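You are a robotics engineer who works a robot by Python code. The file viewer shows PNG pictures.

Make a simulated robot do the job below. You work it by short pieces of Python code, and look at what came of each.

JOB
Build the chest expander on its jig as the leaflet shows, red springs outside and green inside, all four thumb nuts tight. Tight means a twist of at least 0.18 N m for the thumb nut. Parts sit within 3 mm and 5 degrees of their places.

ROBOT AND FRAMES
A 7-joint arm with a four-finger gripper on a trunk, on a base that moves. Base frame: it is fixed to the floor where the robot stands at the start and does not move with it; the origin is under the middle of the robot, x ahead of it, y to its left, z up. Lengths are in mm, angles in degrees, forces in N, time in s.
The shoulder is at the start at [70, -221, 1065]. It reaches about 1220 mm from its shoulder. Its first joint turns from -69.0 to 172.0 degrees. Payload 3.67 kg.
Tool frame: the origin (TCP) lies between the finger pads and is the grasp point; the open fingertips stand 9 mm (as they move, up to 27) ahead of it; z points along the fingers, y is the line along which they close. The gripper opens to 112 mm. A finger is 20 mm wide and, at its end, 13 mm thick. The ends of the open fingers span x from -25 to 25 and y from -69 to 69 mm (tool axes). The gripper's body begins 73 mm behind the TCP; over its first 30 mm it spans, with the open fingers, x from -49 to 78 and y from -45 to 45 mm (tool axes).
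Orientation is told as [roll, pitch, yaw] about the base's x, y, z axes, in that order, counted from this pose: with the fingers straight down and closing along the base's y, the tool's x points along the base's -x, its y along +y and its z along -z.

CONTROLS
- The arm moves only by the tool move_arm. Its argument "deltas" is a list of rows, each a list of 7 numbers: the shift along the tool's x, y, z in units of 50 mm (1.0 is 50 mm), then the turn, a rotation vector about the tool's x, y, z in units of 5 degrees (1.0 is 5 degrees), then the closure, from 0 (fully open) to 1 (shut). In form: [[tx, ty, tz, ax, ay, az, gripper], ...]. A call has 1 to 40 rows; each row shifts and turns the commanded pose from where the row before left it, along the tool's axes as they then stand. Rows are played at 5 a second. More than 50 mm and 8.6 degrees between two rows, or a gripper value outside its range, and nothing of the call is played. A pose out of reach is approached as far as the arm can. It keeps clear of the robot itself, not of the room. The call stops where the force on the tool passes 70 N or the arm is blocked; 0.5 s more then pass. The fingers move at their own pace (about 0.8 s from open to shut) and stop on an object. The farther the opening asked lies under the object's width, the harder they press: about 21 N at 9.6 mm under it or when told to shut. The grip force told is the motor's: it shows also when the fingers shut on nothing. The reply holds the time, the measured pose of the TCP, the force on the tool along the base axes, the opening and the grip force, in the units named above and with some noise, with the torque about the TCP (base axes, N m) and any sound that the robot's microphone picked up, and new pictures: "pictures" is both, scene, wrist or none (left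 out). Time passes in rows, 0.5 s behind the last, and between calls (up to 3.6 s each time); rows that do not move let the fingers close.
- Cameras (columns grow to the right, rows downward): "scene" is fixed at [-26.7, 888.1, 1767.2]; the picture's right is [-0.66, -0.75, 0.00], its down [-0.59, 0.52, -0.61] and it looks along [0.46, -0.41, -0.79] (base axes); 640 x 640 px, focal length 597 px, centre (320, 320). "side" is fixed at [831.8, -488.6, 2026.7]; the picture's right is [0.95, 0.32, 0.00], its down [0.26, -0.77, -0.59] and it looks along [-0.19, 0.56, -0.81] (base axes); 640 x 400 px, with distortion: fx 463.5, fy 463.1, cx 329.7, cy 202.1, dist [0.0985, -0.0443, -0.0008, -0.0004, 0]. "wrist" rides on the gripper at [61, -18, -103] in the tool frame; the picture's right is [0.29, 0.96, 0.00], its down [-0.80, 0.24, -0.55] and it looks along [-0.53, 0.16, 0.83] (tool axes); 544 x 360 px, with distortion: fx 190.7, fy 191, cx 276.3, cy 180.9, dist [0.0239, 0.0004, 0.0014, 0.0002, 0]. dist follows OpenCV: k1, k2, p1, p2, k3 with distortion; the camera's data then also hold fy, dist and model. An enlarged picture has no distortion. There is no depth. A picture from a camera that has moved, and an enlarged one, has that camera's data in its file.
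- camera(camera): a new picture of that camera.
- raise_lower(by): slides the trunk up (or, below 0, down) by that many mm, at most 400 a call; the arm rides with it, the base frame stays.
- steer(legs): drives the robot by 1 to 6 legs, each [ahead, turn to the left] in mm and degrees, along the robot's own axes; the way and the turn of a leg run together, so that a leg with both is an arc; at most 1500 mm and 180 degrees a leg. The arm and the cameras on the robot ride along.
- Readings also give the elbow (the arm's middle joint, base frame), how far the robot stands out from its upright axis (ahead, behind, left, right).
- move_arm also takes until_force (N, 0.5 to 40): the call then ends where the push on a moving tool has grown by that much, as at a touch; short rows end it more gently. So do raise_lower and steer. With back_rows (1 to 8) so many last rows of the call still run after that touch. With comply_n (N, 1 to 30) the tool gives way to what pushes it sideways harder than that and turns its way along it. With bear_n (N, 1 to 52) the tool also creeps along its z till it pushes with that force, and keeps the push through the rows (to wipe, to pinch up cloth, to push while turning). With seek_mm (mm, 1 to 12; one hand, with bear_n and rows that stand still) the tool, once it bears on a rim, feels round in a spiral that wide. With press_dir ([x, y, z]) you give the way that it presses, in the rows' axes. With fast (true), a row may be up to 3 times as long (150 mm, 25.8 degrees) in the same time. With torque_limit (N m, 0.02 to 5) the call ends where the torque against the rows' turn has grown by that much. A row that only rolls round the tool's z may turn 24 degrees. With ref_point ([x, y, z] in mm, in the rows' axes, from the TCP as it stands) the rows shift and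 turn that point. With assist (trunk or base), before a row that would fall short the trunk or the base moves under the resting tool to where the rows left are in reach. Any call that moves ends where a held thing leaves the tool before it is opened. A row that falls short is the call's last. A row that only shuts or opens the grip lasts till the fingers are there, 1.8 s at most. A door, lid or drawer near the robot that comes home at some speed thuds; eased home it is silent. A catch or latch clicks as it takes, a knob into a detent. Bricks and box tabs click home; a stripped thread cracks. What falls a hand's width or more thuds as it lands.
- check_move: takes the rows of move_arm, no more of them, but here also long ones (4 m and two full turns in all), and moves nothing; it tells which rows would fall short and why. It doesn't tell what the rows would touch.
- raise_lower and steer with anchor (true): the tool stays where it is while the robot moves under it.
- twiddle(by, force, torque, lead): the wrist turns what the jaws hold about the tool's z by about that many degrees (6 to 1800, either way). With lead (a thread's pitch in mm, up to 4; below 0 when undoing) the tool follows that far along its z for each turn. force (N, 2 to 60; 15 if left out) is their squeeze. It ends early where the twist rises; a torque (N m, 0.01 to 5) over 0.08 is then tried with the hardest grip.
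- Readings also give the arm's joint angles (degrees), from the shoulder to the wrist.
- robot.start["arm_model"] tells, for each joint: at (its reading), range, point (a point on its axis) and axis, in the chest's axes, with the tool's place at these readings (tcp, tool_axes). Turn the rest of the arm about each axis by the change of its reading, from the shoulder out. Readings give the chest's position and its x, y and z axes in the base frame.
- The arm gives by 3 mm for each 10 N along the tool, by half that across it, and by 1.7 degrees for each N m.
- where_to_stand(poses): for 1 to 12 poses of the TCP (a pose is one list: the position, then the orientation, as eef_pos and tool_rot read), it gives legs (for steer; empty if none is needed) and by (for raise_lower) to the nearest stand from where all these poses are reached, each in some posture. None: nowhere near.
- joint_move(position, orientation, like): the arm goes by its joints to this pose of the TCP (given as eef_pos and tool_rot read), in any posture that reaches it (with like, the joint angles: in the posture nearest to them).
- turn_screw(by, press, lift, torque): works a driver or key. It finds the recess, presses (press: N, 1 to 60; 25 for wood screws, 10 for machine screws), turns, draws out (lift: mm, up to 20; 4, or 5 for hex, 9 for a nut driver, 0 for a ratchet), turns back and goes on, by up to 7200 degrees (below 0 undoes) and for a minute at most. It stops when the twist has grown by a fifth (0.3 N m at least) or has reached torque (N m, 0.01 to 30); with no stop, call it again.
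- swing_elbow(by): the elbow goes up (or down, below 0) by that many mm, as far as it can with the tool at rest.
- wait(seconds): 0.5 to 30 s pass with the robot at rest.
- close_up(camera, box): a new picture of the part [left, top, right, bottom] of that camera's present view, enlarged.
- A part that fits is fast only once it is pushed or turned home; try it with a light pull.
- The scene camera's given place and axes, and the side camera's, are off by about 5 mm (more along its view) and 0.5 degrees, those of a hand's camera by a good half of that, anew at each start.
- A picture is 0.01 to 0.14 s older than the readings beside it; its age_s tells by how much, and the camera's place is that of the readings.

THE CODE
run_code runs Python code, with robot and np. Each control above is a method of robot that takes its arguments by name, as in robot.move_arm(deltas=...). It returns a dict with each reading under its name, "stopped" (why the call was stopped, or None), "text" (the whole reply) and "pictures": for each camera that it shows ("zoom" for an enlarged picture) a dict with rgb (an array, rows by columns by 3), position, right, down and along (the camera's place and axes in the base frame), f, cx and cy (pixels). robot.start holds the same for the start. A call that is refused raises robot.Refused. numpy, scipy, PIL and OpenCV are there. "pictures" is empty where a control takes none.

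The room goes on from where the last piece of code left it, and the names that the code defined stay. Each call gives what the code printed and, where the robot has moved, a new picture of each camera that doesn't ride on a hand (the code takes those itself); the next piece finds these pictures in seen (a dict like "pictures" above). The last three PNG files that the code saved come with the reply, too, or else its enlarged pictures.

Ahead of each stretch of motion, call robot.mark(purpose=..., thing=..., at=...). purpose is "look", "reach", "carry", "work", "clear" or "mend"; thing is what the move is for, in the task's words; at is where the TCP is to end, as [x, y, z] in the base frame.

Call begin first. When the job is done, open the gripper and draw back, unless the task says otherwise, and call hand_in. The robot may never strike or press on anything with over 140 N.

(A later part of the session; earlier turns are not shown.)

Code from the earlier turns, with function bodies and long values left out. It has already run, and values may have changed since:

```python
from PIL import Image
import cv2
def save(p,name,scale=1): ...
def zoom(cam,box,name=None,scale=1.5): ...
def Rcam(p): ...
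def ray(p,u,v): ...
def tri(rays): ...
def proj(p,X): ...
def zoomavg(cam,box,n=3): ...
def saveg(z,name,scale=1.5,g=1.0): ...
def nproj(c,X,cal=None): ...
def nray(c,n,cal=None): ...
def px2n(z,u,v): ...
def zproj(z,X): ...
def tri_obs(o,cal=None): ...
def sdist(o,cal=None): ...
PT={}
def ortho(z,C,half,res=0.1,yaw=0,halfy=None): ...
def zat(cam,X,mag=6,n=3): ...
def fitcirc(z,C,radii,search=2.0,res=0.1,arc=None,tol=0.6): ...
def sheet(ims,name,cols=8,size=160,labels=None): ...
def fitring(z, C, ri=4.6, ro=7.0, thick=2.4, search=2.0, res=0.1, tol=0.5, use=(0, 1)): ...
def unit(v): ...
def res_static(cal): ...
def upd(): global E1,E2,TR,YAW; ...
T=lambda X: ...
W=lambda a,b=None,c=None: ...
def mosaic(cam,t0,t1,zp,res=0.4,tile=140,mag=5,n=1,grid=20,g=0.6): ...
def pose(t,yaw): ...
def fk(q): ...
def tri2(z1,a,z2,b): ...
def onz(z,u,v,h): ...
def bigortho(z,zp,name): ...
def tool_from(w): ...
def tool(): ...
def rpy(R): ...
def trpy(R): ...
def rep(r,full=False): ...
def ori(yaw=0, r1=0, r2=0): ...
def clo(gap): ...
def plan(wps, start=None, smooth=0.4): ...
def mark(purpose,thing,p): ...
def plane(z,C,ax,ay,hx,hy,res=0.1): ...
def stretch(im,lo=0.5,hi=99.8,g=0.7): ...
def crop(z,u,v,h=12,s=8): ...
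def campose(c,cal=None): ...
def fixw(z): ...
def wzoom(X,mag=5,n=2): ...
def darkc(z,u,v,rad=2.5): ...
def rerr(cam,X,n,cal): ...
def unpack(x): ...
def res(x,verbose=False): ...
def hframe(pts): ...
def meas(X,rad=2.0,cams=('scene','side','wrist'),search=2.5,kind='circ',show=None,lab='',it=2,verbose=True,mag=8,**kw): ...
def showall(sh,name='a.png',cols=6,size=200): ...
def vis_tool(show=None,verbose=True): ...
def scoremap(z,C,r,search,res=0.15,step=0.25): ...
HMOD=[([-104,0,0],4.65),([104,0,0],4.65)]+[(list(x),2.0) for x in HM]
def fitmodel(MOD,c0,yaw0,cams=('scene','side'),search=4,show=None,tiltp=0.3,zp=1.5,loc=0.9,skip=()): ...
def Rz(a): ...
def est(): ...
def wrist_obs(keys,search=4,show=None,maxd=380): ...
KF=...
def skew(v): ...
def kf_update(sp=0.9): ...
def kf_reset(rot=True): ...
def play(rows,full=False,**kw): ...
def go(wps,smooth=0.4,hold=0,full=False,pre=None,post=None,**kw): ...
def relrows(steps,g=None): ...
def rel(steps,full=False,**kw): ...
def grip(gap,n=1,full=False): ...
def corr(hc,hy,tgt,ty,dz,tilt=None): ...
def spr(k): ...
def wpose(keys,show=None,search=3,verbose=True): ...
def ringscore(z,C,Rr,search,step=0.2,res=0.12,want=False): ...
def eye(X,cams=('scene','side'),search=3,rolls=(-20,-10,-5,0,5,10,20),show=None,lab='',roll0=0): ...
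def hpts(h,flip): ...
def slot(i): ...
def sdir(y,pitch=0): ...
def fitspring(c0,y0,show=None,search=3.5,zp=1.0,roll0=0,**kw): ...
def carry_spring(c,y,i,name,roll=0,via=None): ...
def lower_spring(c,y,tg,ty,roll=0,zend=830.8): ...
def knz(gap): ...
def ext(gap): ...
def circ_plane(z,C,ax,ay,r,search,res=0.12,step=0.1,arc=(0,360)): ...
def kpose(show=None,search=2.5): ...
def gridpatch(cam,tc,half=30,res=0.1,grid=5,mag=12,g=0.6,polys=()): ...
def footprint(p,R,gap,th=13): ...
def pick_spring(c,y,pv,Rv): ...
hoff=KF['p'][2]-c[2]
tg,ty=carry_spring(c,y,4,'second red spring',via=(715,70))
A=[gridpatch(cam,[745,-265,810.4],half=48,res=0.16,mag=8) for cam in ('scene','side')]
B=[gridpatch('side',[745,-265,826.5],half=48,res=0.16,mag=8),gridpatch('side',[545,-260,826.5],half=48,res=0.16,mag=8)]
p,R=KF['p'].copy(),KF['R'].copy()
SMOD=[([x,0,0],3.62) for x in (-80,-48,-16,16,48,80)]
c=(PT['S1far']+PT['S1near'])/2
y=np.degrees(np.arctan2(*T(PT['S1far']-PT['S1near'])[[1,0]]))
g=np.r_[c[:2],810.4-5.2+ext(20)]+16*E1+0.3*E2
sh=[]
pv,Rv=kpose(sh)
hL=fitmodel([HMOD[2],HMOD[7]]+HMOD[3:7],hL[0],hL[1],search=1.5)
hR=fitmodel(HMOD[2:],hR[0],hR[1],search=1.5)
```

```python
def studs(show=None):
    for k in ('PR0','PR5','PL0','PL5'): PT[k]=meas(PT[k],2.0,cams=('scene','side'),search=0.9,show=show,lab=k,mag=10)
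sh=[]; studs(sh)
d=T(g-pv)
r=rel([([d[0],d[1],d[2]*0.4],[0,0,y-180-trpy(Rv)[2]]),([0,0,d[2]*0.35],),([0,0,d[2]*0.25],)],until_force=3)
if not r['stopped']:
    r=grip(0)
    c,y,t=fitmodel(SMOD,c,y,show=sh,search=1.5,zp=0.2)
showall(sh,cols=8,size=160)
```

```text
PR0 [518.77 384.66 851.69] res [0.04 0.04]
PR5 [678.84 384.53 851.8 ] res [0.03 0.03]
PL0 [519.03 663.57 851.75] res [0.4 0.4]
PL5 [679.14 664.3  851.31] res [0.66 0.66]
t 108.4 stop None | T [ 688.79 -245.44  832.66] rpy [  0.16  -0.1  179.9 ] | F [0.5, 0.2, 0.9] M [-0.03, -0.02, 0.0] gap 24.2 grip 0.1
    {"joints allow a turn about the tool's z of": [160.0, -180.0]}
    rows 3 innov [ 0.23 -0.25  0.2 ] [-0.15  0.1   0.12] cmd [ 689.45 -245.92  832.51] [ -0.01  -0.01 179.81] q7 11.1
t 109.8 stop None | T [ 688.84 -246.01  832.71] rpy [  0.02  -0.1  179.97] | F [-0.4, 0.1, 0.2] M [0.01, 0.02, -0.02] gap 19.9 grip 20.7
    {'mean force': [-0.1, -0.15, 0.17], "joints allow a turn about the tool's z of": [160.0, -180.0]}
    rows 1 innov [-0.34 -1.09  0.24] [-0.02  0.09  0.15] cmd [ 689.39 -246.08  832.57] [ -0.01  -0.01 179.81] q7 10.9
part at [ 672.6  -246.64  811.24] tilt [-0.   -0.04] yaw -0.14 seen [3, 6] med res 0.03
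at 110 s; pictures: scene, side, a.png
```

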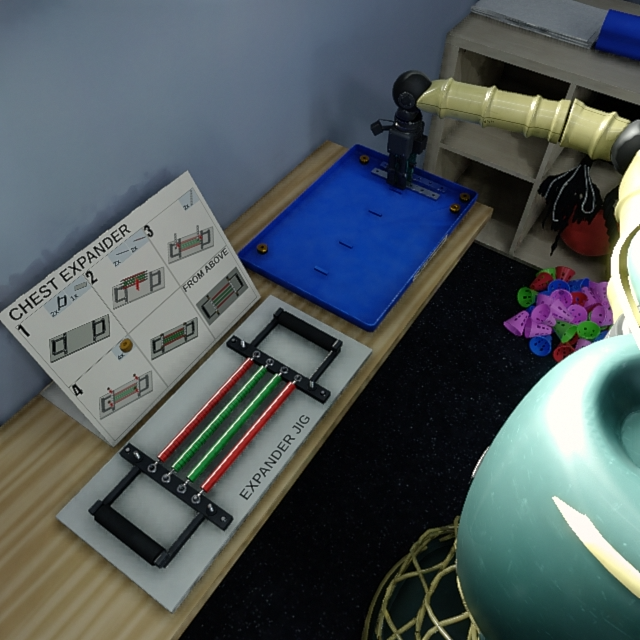

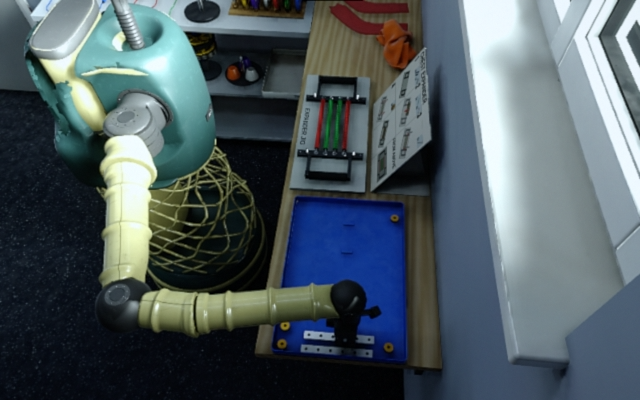

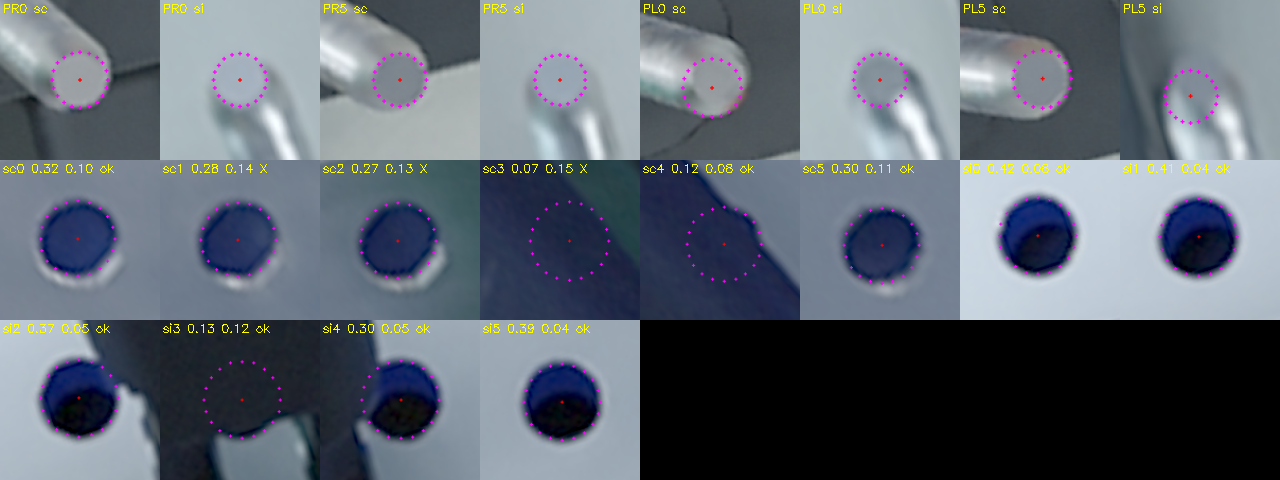

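```python
sh=[]
hL=fitmodel(HMOD[3:7],np.r_[hL[0][:2],829.4],hL[1],search=1.0,tiltp=0.01,show=sh,loc=0.5); hR=fitmodel(HMOD[2:],np.r_[hR[0][:2],829.4],hR[1],search=1.0,tiltp=0.01,loc=0.5)
PR=hpts(hR,False); PL=hpts(hL,True)
for i in range(6): PT[f'PR{i}']=PR[i]; PT[f'PL{i}']=PL[i]
print(T(PL)); print(T(PR))
for k in ('PL0','PL5'):
    for cam in ('scene','side'):
        z=zat(cam,PT[k],12,3); im=stretch(ortho(z,PT[k],6,0.05)).copy(); cv2.circle(im,(120,120),40,(255,0,255),1); sh.append((im,k+cam))
showall(sh,'b.png',cols=4,size=240)
def carry_strip(c,y,P,name):
    p,R=KF['p'].copy(),KF['R'].copy(); d=T(P[5]-P[0]); ty=np.degrees(np.arctan2(d[1],d[0])); tg=(P[0]+P[5])/2+[0,0,8+5.5]
    Q=Rz(ty-y); Rn=Q@R; pn=tg+Q@(p-c)
    mark('carry',name,pn-[0,0,22])
    go([(np.r_[p[:2],p[2]+40],R,100,None),(np.r_[(p+0.3*(pn-p))[:2],pn[2]+22],R,220,None),(pn+[0,0,22]-25*E2,Rn,230,None),(pn+[0,0,14],Rn,90,None),(pn,Rn,50,None)])
    return tg,ty
c=c-[0,0,0.3]; hoff=KF['p'][2]-c[2]
tg,ty=carry_strip(c,y,PL,'first strip')
sh=[]; c,y,t=fitmodel(SMOD,np.r_[tg[:2],KF['p'][2]-hoff-0.3],ty,show=sh,search=3,zp=0.4,tiltp=0.1); pv,Rv=kpose(sh); showall(sh,cols=6,size=200); print('off',T(c-tg),y-ty)
```

```text
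part at [599.65 664.23 828.93] tilt [ 0. -0.] yaw 180.18 seen [4, 4] med res 0.1
part at [598.84 384.48 829.27] tilt [0. 0.] yaw -0.09 seen [6, 5] med res 0.05
[[519.65 663.97 851.33]
 [551.65 664.07 838.18]
 [583.65 664.18 838.18]
 [615.65 664.28 838.18]
 [647.65 664.38 838.18]
 [679.65 664.49 851.33]]
[[518.84 384.61 851.67]
 [550.84 384.56 838.52]
 [582.84 384.51 838.52]
 [614.84 384.46 838.52]
 [646.84 384.41 838.52]
 [678.84 384.36 851.67]]
t 116.4 stop None | T [614.99 665.36 885.83] rpy [  0.05  -0.01 179.92] | F [0.0, -0.1, -0.2] M [0.0, 0.0, -0.02] gap 19.9 grip 21.0
    {"joints allow a turn about the tool's z of": [80.0, -260.0]}
    rows 27 innov [-1.55 -0.34 -0.8 ] [-0.08  0.04 -0.2 ] cmd [615.97 664.82 886.18] [   0.01   -0.01 -179.84] q7 90.9
part at [598.36 665.76 865.38] tilt [-0.   -0.06] yaw -0.22 seen [4, 4] med res 0.04
seen pose [615.47 665.5  885.36] [  0.07  -0.06 179.93] vs cmd [-0.5   0.68 -0.81] ['sc', 'sc'] [ 0.3 -0.5 -0.2  0.2]
off [-1.29  1.54  0.56] -0.4009475248650357
at 116 s; pictures: scene, side, b.png, a.png
```

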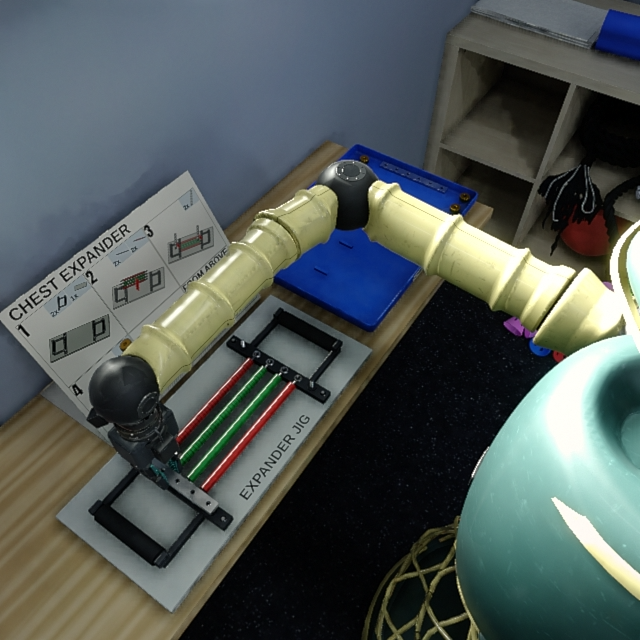

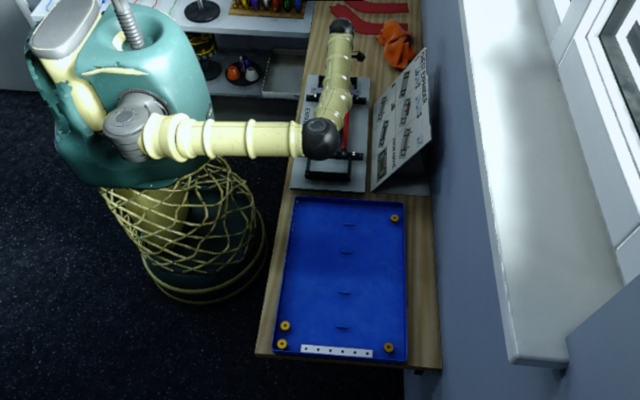

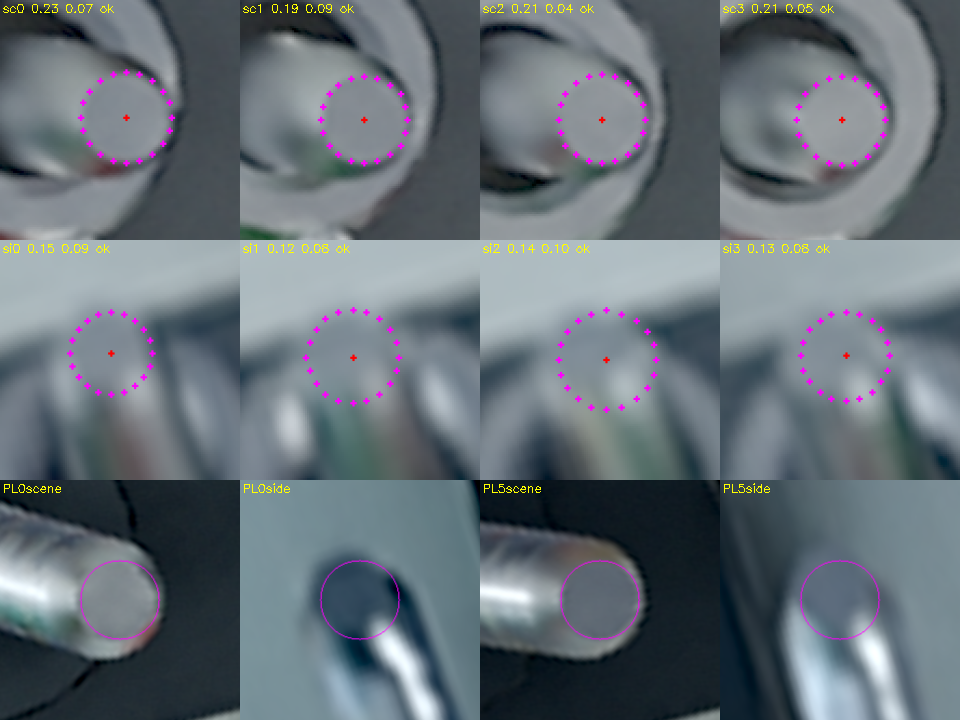

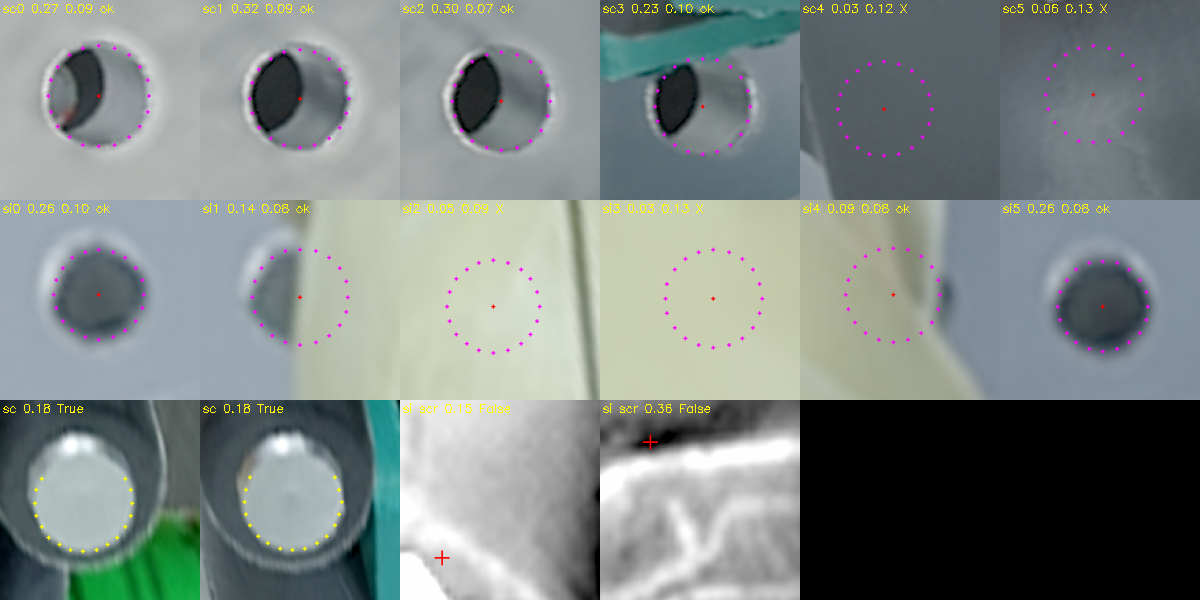

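```python
dd=W(-0.18,0.09,0.4); PL=PL+dd; tg=tg+dd
for i in range(6): PT[f'PL{i}']=PL[i]
r=rel([corr(c,y,tg,ty,-3.5)])
sh=[]; c,y,t=fitmodel(SMOD,np.r_[tg[:2],c[2]-3.5],ty,show=sh,search=2,zp=0.4,tiltp=0.1); print('off',T(c-tg),y-ty)
if np.linalg.norm((c-tg)[:2])<1.3:
    n=c[2]-842.3-2
    d,w=corr(c,y,tg,ty,-2); d[:2]*=0.7
    r=rel([(d,w*0.7)]+[([0,0,-n/7],)]*7,until_force=4)
    sh=[]; c,y,t=fitmodel(SMOD[1:5],np.r_[tg[:2],KF['p'][2]-hoff],ty,show=sh,search=2,zp=1,tiltp=0.1); print('off',T(c-tg),y-ty)
    saveg(zat('scene',c-30*E1,6,1),'b.png',1.5,0.7)
    saveg(wzoom(c+16*E1,2.5,1),'c.png',2,0.7)
showall(sh,cols=6)
```

```text
t 117.0 stop None | T [615.39 662.87 882.2 ] rpy [   0.19   -0.04 -179.61] | F [-0.5, 0.0, -0.8] M [0.0, 0.05, -0.01] gap 19.9 grip 20.6
    {"joints allow a turn about the tool's z of": [80.0, -260.0]}
    rows 1 innov [-0.93 -0.21  0.42] [-0.14  0.06 -0.14] cmd [616.87 663.45 882.76] [   0.01   -0.01 -179.44] q7 90.3
part at [599.45 663.65 861.44] tilt [ 0.   -0.15] yaw 0.28 seen [4, 3] med res 0.04
off [-0.02 -0.66 -3.79] 0.09921720799724182
t 119.3 stop stopped in row 8: the force on the tool changed by as much as was asked; the commanded pose now lies on the row's line, as far along as the tool got | T [618.68 663.22 867.68] rpy [   0.15   -0.03 -179.57] | F [-2.3, 0.2, 0.7] M [-0.01, 0.01, -0.04] gap 19.9 grip 20.7
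    {"joints allow a turn about the tool's z of": [80.0, -260.0], 'stopped in row 8': "the force on the tool changed by as much as was asked; the commanded pose now lies on the row's line, as far along as the tool got"}
    rows 8 innov [ 1.02 -0.83  2.09] [-0.12  0.05 -0.06] cmd [617.11 663.78 866.93] [   0.01   -0.02 -179.52] q7 90.2
part at [600.57 664.43 845.28] tilt [ 0.   -0.06] yaw 0.32 seen [3, 2] med res 0.04
off [  1.1    0.11 -19.95] 0.13191248296925834
at 119 s; pictures: scene, side, b.png, c.png, a.png
```

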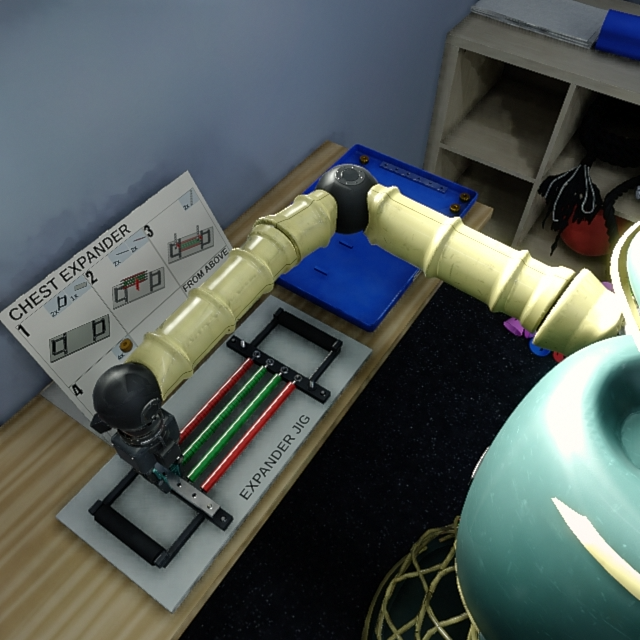

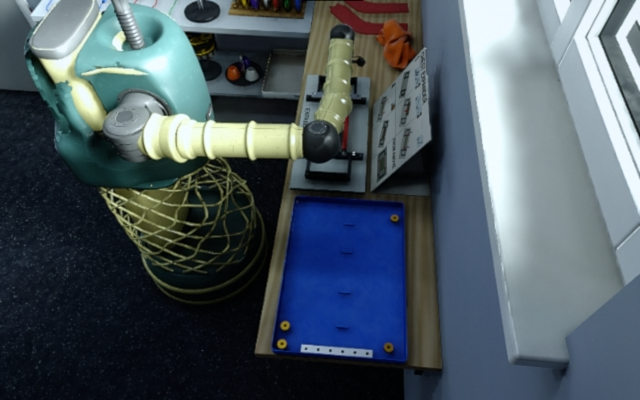

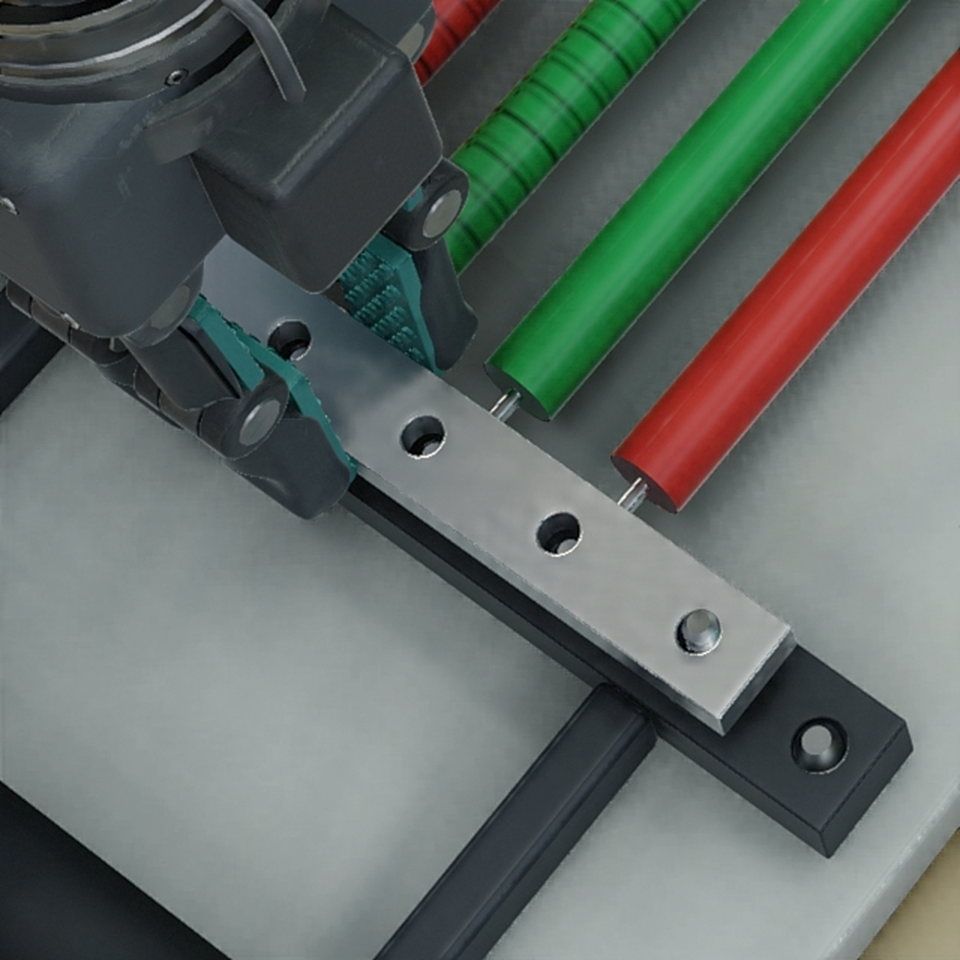

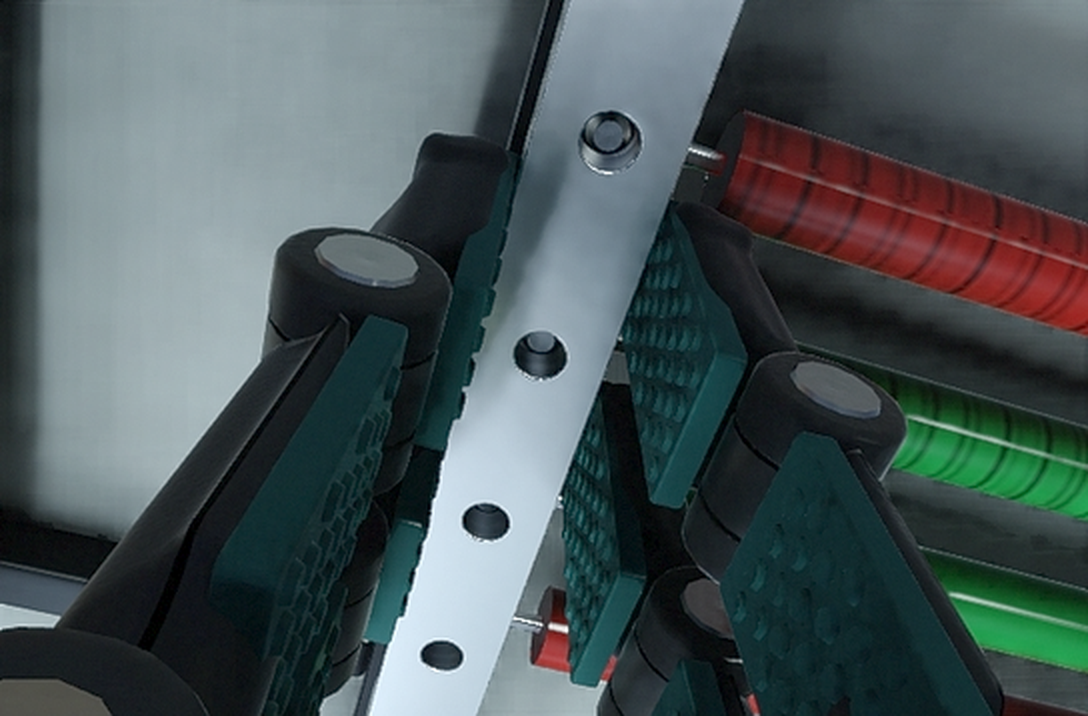

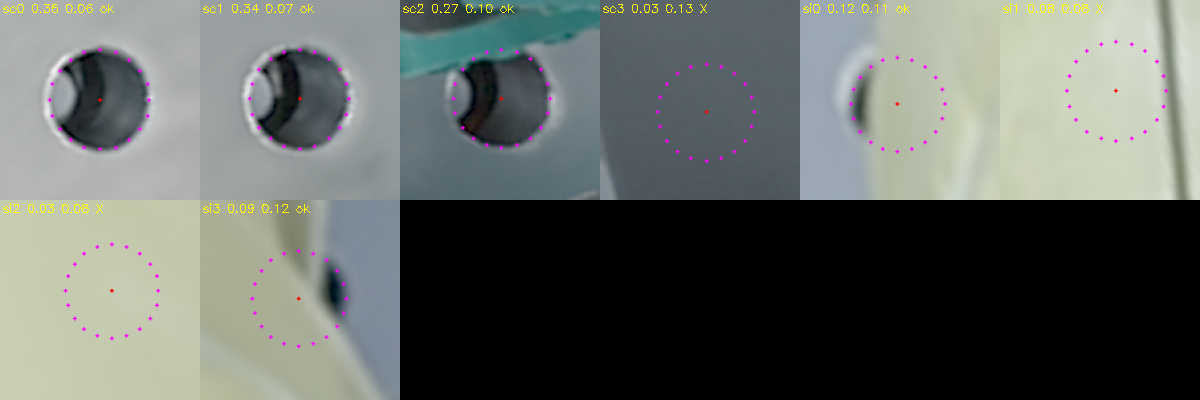

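```python
r=rel([([-0.9,0,-0.8],),([0,0,-1.2],),([0,0,-1.2],)],until_force=4)
sh=[]; c,y,t=fitmodel(SMOD[1:4],np.r_[tg[:2],KF['p'][2]-hoff],ty,cams=('scene',),show=sh,search=2,zp=0.5,tiltp=0.1); print('off',T(c-tg),y-ty)
saveg(wzoom(c+16*E1,2.5,1),'c.png',2,0.7)
```

```text
t 120.6 stop stopped in row 3: the force on the tool changed by as much as was asked; the commanded pose now lies on the row's line, as far along as the tool got | T [618.71 663.29 867.68] rpy [   0.15   -0.03 -179.56] | F [-1.2, 1.3, 1.0] M [0.01, 0.01, -0.01] gap 19.9 grip 21.1
    {"joints allow a turn about the tool's z of": [80.0, -260.0], 'stopped in row 3': "the force on the tool changed by as much as was asked; the commanded pose now lies on the row's line, as far along as the tool got"}
    rows 3 innov [ 1.71 -0.68  2.62] [-0.11  0.05 -0.04] cmd [616.55 663.69 866.92] [   0.02   -0.02 -179.53] q7 90.2
part at [600.49 664.45 845.35] tilt [ 0.   -0.02] yaw 0.21 seen [3] med res 0.03
off [  1.02   0.13 -19.88] 0.025365831330374233
at 121 s; pictures: scene, side, c.png
```

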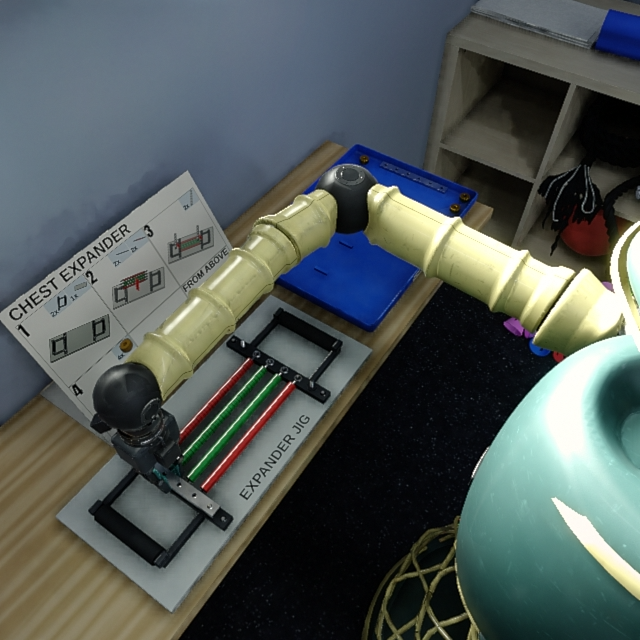

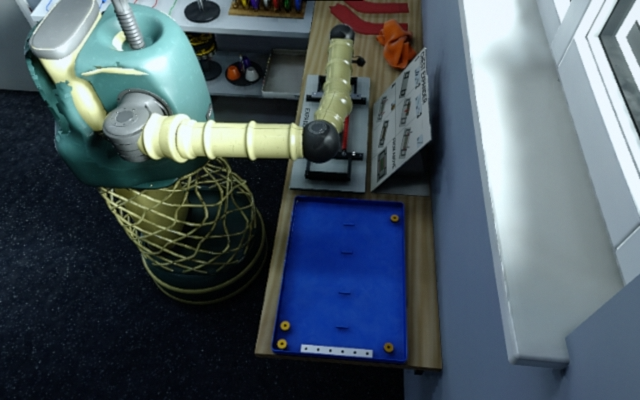

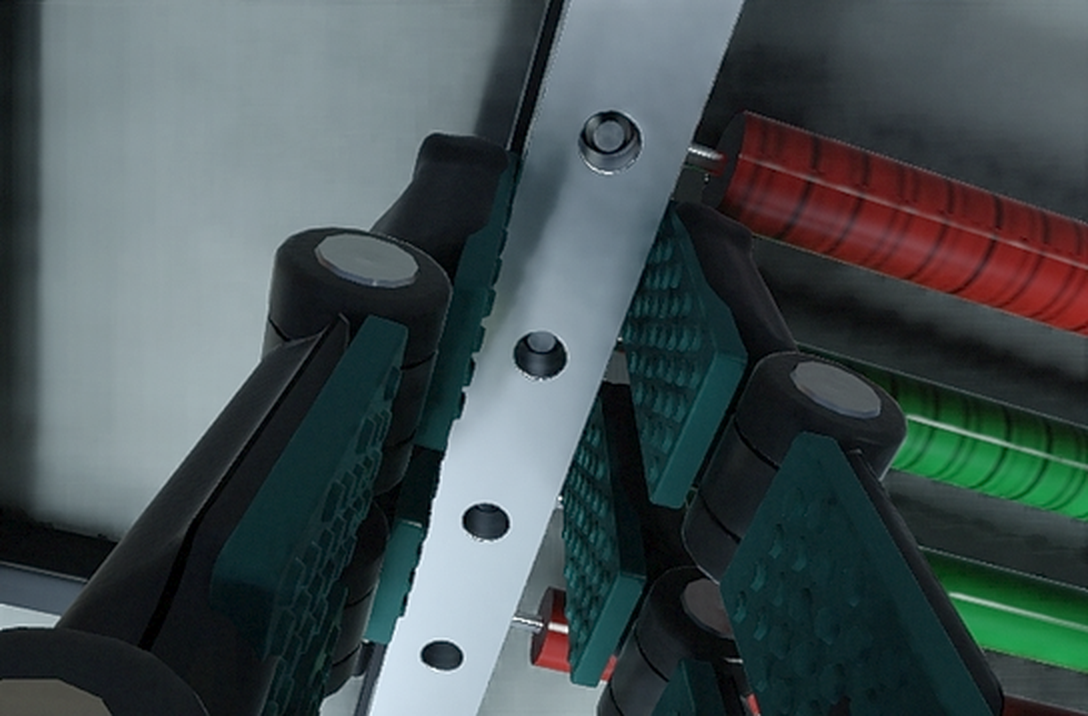

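```python
sh=[]
for i,x in ((4,48),(3,16)):
    a=meas(PL[i],2.0,cams=('wrist',),show=sh,lab=f'pin{i}',search=3.0); b=meas(c+x*E1,3.65,cams=('wrist',),show=sh,lab=f'hole{i}',search=3.0); print(T(b-a))
a=meas(PL[5],2.0,cams=('wrist',),show=sh,lab='stud5',search=3.0)
for cam in ('scene','side'):
    for X in (PL[0],PL[5]):
        z=zat(cam,X,12,3); im=stretch(ortho(z,X,12,0.1)).copy(); cv2.circle(im,(120,120),20,(255,0,255),1); sh.append((im,cam))
showall(sh,cols=5,size=250)
saveg(zat('scene',c+W(-8,-18,-6),22,3),'b.png',1.4,0.6)
pv,Rv=kpose()
```

```text
pin4 [648.93 662.91 838.58] res [0]
hole4 [649.96 663.27 845.35] res [0]
[1.03 0.35 6.77]
pin3 [616.58 662.76 838.58] res [0]
hole3 [617.62 663.06 845.35] res [0]
[1.04 0.29 6.77]
stud5 [683.32 666.06 851.73] res [0]
seen pose [617.29 664.44 866.17] [   0.13   -0.07 -179.56] vs cmd [ 0.74  0.75 -0.75] ['sc', 'sc'] [ 0.2 -0.4 -0.2  0.1]
at 121 s; pictures: a.png, b.png
```

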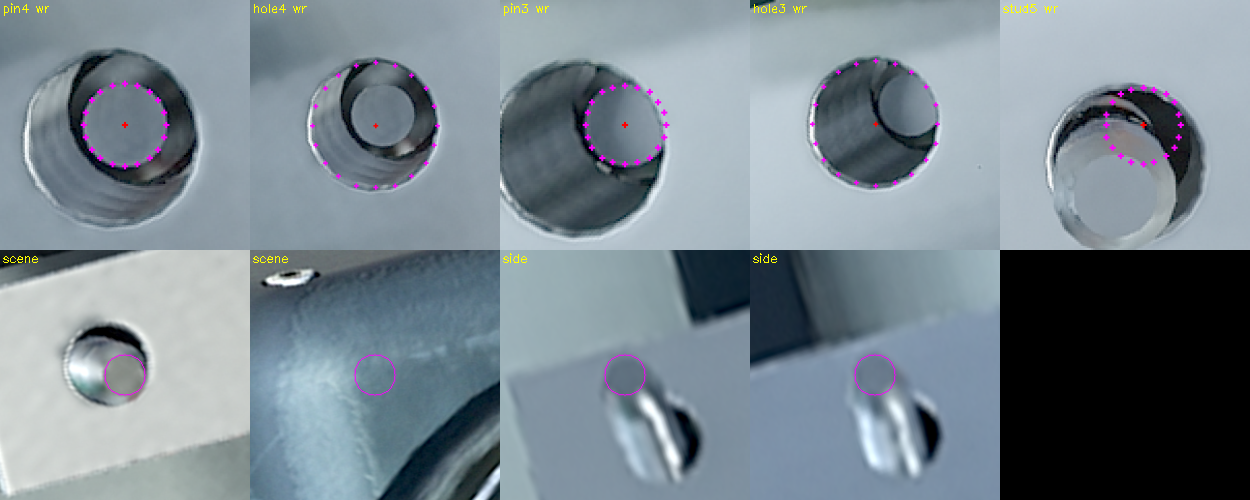

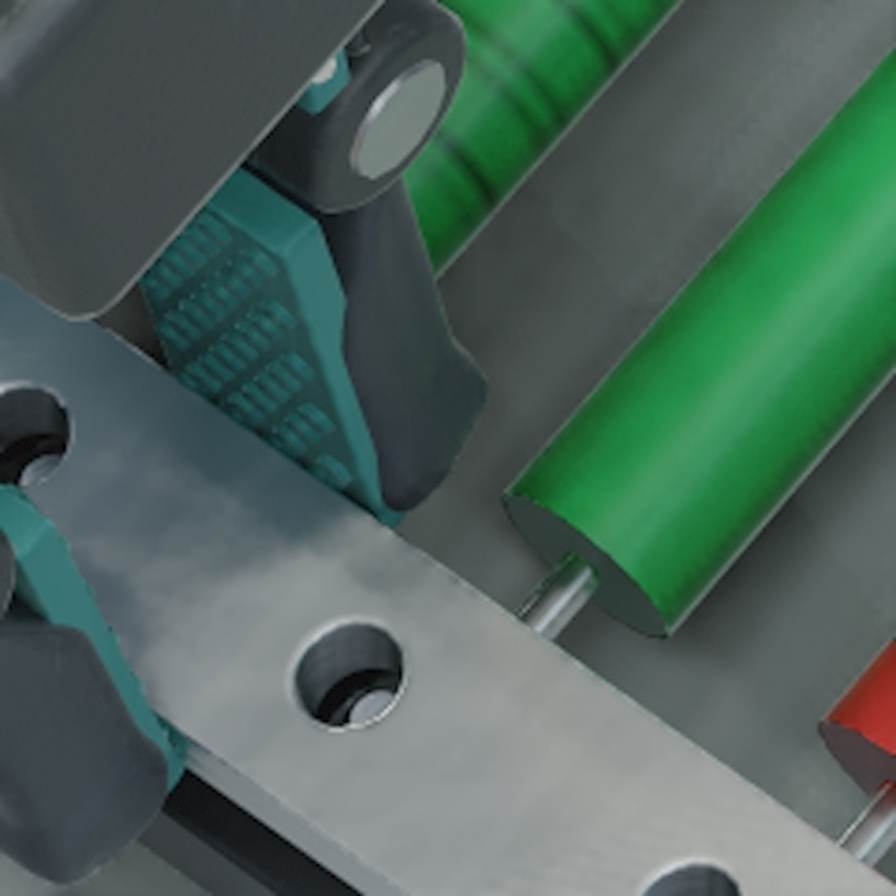

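```python
def holeoff(P,c,idx=((4,48),(3,16))):
    o=[]
    for i,x in idx:
        a=meas(P[i],2.0,cams=('wrist',),search=3.0,verbose=False); b=meas(c+x*E1,3.65,cams=('wrist',),search=3.0,verbose=False); o.append(T(b-a))
    print('hole - pin',np.array(o)); return np.array(o)
r=rel([([-0.6,-0.3,0.7],)])
o=holeoff(PL,c+W(-1,0,0.3))
d=-o[0][:2]*0.7
r=rel([([d[0],d[1],-0.8],),([0,0,-1.4],),([0,0,-1.4],)],until_force=4)
sh=[]; c,y,t=fitmodel(SMOD[1:4],np.r_[tg[:2],KF['p'][2]-hoff],ty,cams=('scene',),show=sh,search=2,zp=0.5,tiltp=0.1); print('off',T(c-tg),y-ty)
saveg(wzoom(c+16*E1,2.5,1),'c.png',2,0.7)
```

```text
t 120.9 stop None | T [615.24 664.57 866.99] rpy [   0.14    0.05 -179.6 ] | F [0.8, -0.4, -1.0] M [-0.01, -0.01, -0.02] gap 19.9 grip 20.9
    {"joints allow a turn about the tool's z of": [80.0, -260.0]}
    rows 1 innov [-0.8   0.51 -0.23] [-0.1  -0.05 -0.05] cmd [615.81 663.46 867.51] [   0.02   -0.02 -179.53] q7 90.3
hole - pin [[-0.21  0.34  7.07]
 [ 1.59  0.04  7.07]]
t 122.5 stop stopped in row 3: the force on the tool changed by as much as was asked; the commanded pose now lies on the row's line, as far along as the tool got | T [615.62 664.26 865.55] rpy [   0.13   -0.1  -179.73] | F [-0.9, -0.9, 0.3] M [0.02, 0.02, -0.03] gap 19.9 grip 21.1
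    {"joints allow a turn about the tool's z of": [80.0, -260.0], 'stopped in row 3': "the force on the tool changed by as much as was asked; the commanded pose now lies on the row's line, as far along as the tool got"}
    rows 3 innov [-0.15  0.35  0.92] [-0.09  0.08 -0.12] cmd [615.95 663.27 865.52] [   0.03   -0.02 -179.53] q7 90.3
part at [599.26 664.3  843.92] tilt [ 0.   -0.01] yaw 0.43 seen [3] med res 0.03
off [ -0.21  -0.02 -21.31] 0.24141194974977004
at 123 s; pictures: scene, side, c.png
```

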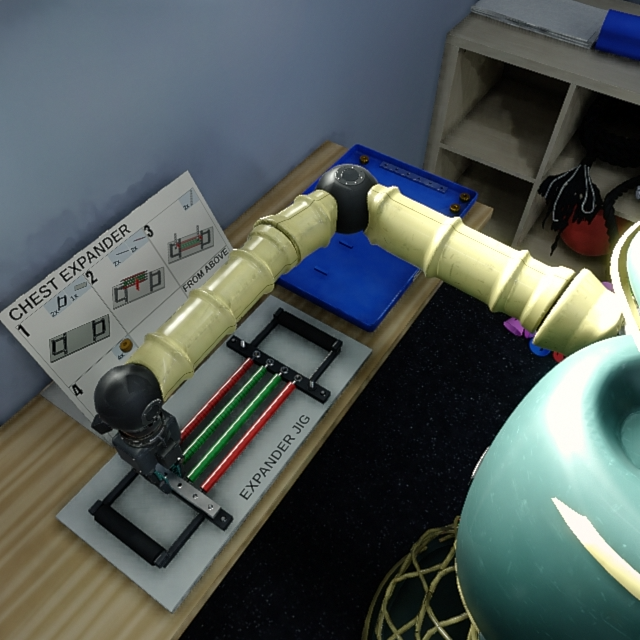

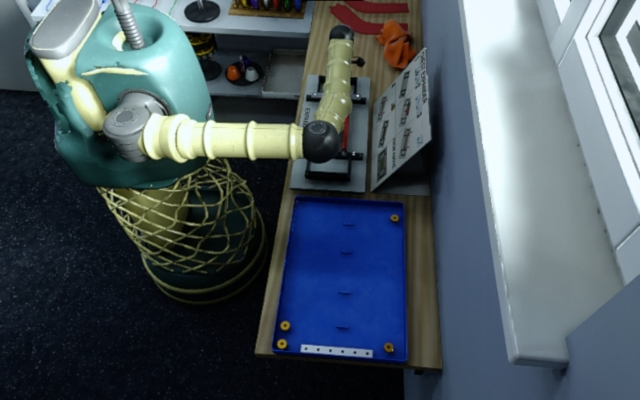

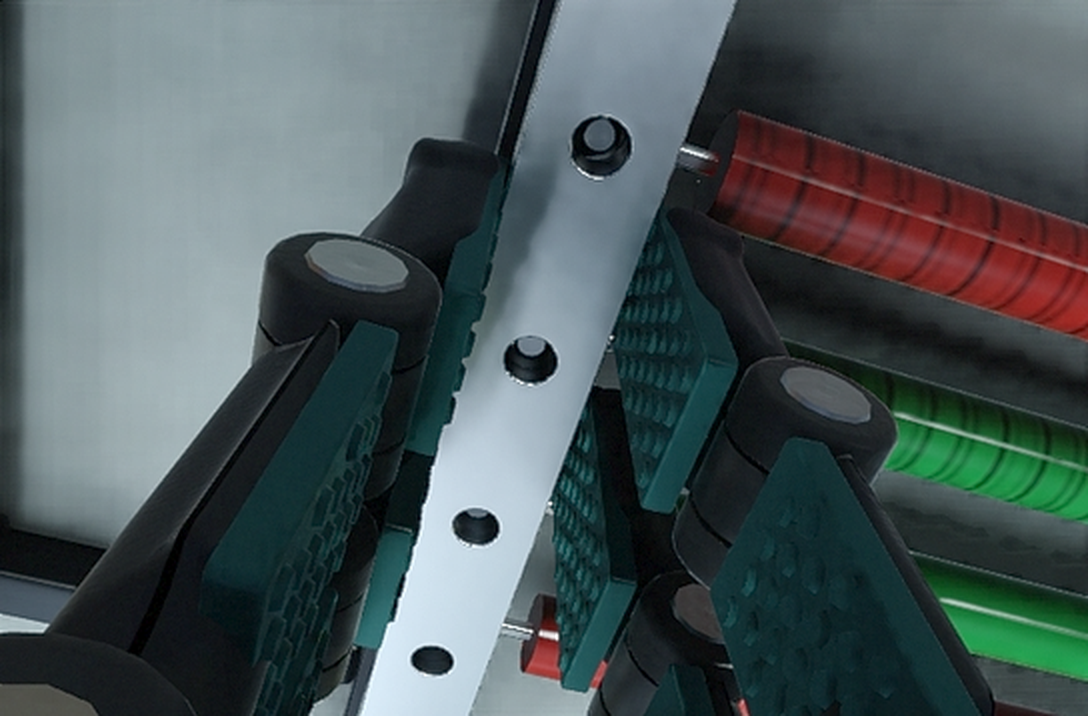

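```python
mark('clear','first strip',KF['p']+[0,0,40])
r=rel([([0,0,0.6],None,clo(24.5)),([0,0,0],)])
sh=[]; c,y,t=fitmodel(SMOD[1:4],np.r_[tg[:2],841],ty,cams=('scene',),show=sh,search=2.5,zp=0.1,tiltp=0.1); print('off',T(c-tg),y-ty)
saveg(wzoom(c+30*E1,2.2,1),'c.png',2,0.7); saveg(zat('scene',c-30*E1,6,1),'b.png',1.5,0.7)
sh=[]
for X in (PL[0],PL[5]):
    Y=np.r_[X[:2],841]; z=zat('side',Y,12,3); im=stretch(ortho(z,Y,16,0.1)).copy(); cv2.circle(im,(160,160),36,(255,0,255),1); sh.append((im,'side'))
showall(sh,cols=2,size=400)
```

```text
t 123.3 stop None | T [616.93 663.58 866.47] rpy [   0.12   -0.03 -179.54] | F [0.8, 0.0, -0.8] M [0.02, 0.0, 0.0] gap 24.8 grip 0.0
    {"joints allow a turn about the tool's z of": [80.0, -260.0]}
    rows 2 innov [ 0.09 -0.09  0.22] [-0.09  0.04 -0.02] cmd [615.96 663.26 866.23] [   0.03   -0.03 -179.53] q7 90.3
part at [599.15 664.43 841.  ] tilt [-0.    0.01] yaw 0.52 seen [3] med res 0.01
off [ -0.31   0.11 -24.23] 0.33287352402693166
at 123 s; pictures: scene, side, c.png, b.png, a.png
```

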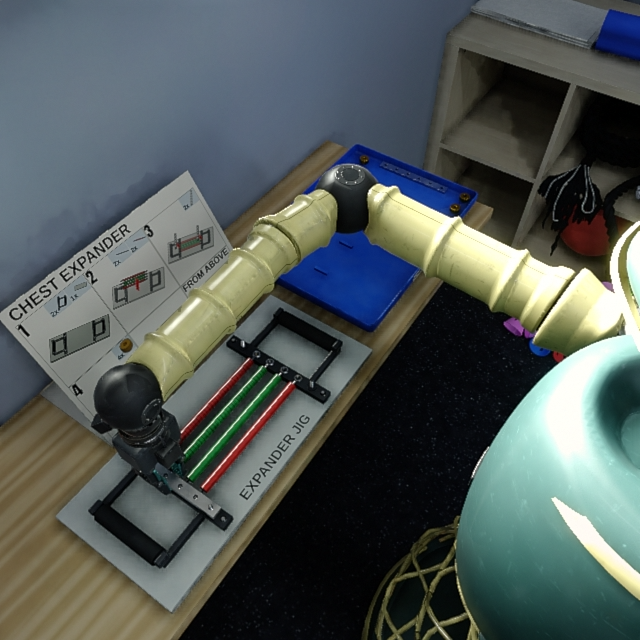

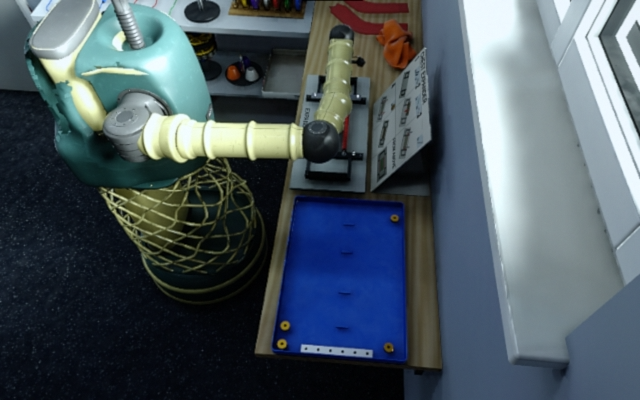

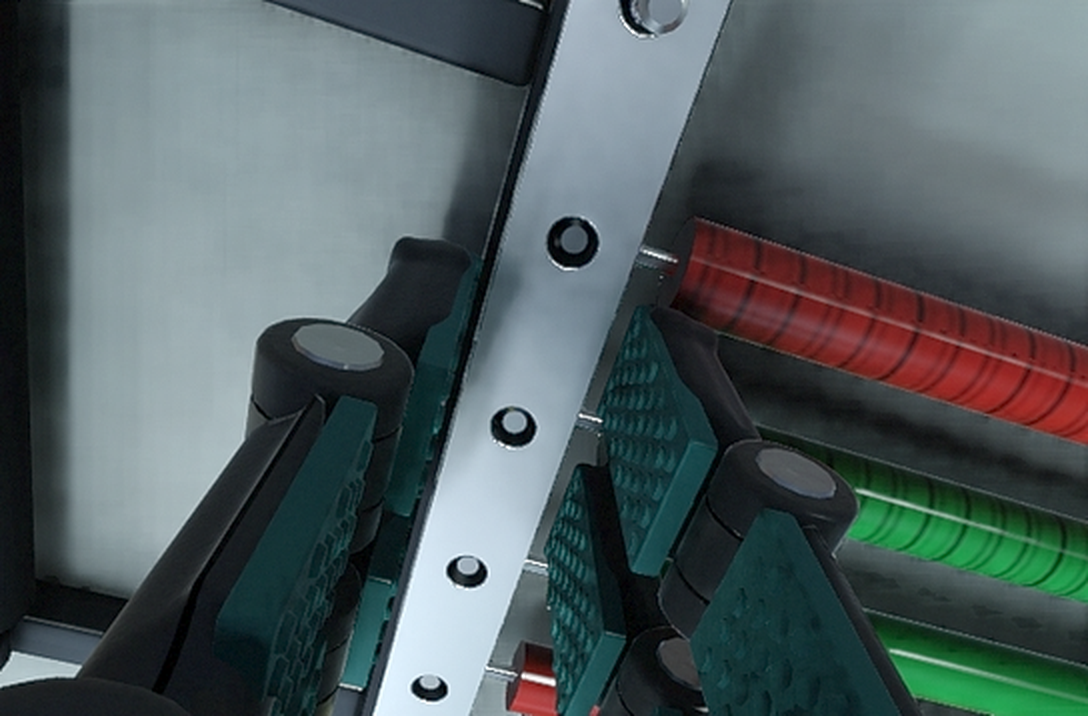

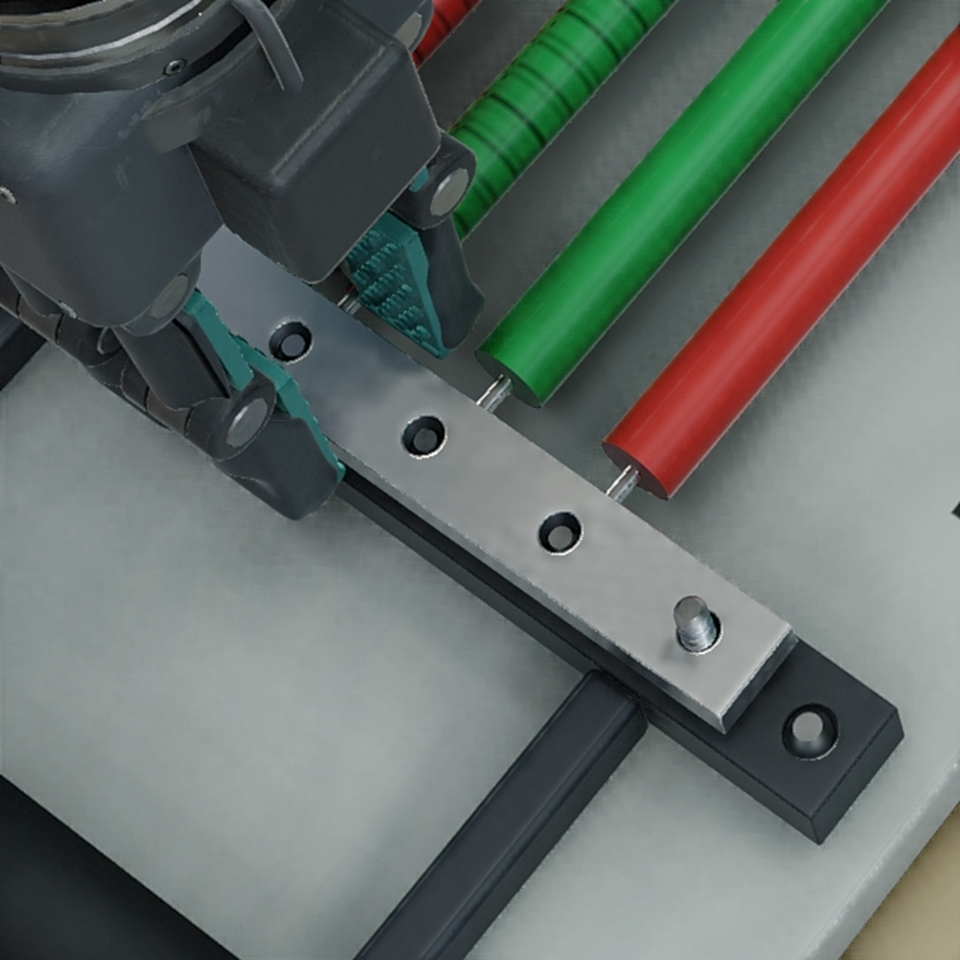

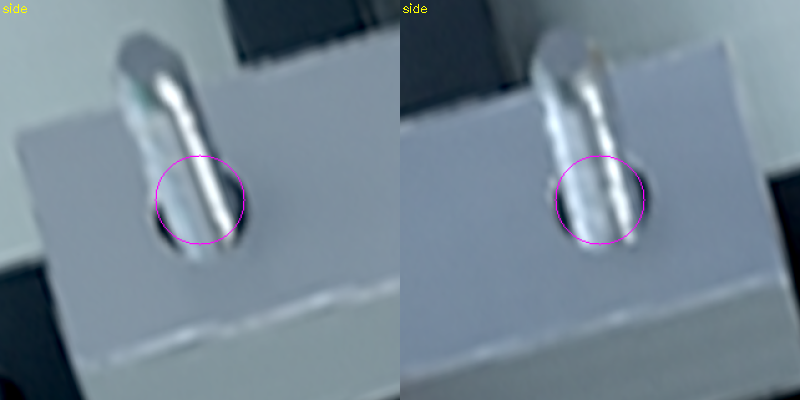

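```python
p,R=KF['p'].copy(),KF['R'].copy()
c=(PT['S2far']+PT['S2near'])/2; c[2]=810.6; y=0.0
g=W(T(c)[0]+16,-266,810.6+ext(24.8))
mark('reach','second strip',g)
r=go([(p+[0,0,15],R,70,None),(p+[0,0,35],R,120,None),(W(665,0,896),ori(-180),235,None),(g+[0,0,42]+25*E2,ori(-180),230,None),(g+[0,0,28],ori(-180),100,None),(g+[0,0,5],ori(-180),50,None)])
sh=[]; pv,Rv=kpose(sh); print(T(pv-g))
sL=fitmodel(SMOD[1:5],W(599.3,664.3,840.8),0.3,show=sh,search=1.5,zp=2,tiltp=1); showall(sh,cols=6)
```

```text
t 129.5 stop None | T [ 686.27 -265.25  843.07] rpy [  0.2    0.18 179.87] | F [-1.1, 0.3, -0.4] M [0.02, -0.02, 0.01] gap 24.8 grip 0.0
    {"joints allow a turn about the tool's z of": [160.0, -180.0]}
    rows 28 innov [1.77 0.47 1.03] [-0.2  -0.14 -0.19] cmd [ 685.43 -265.91  843.29] [   0.03    0.01 -179.97] q7 9.3
seen pose [ 684.65 -265.98  843.44] [  0.2    0.14 179.81] vs cmd [-0.79 -0.07  0.15] ['sc', 'sc'] [-0. -0. -0.  0.]
[-0.09  0.02  5.79]
part at [599.49 664.29 840.32] tilt [ 0.   -0.05] yaw 0.51 seen [4, 2] med res 0.01
at 130 s; pictures: scene, side, a.png
```

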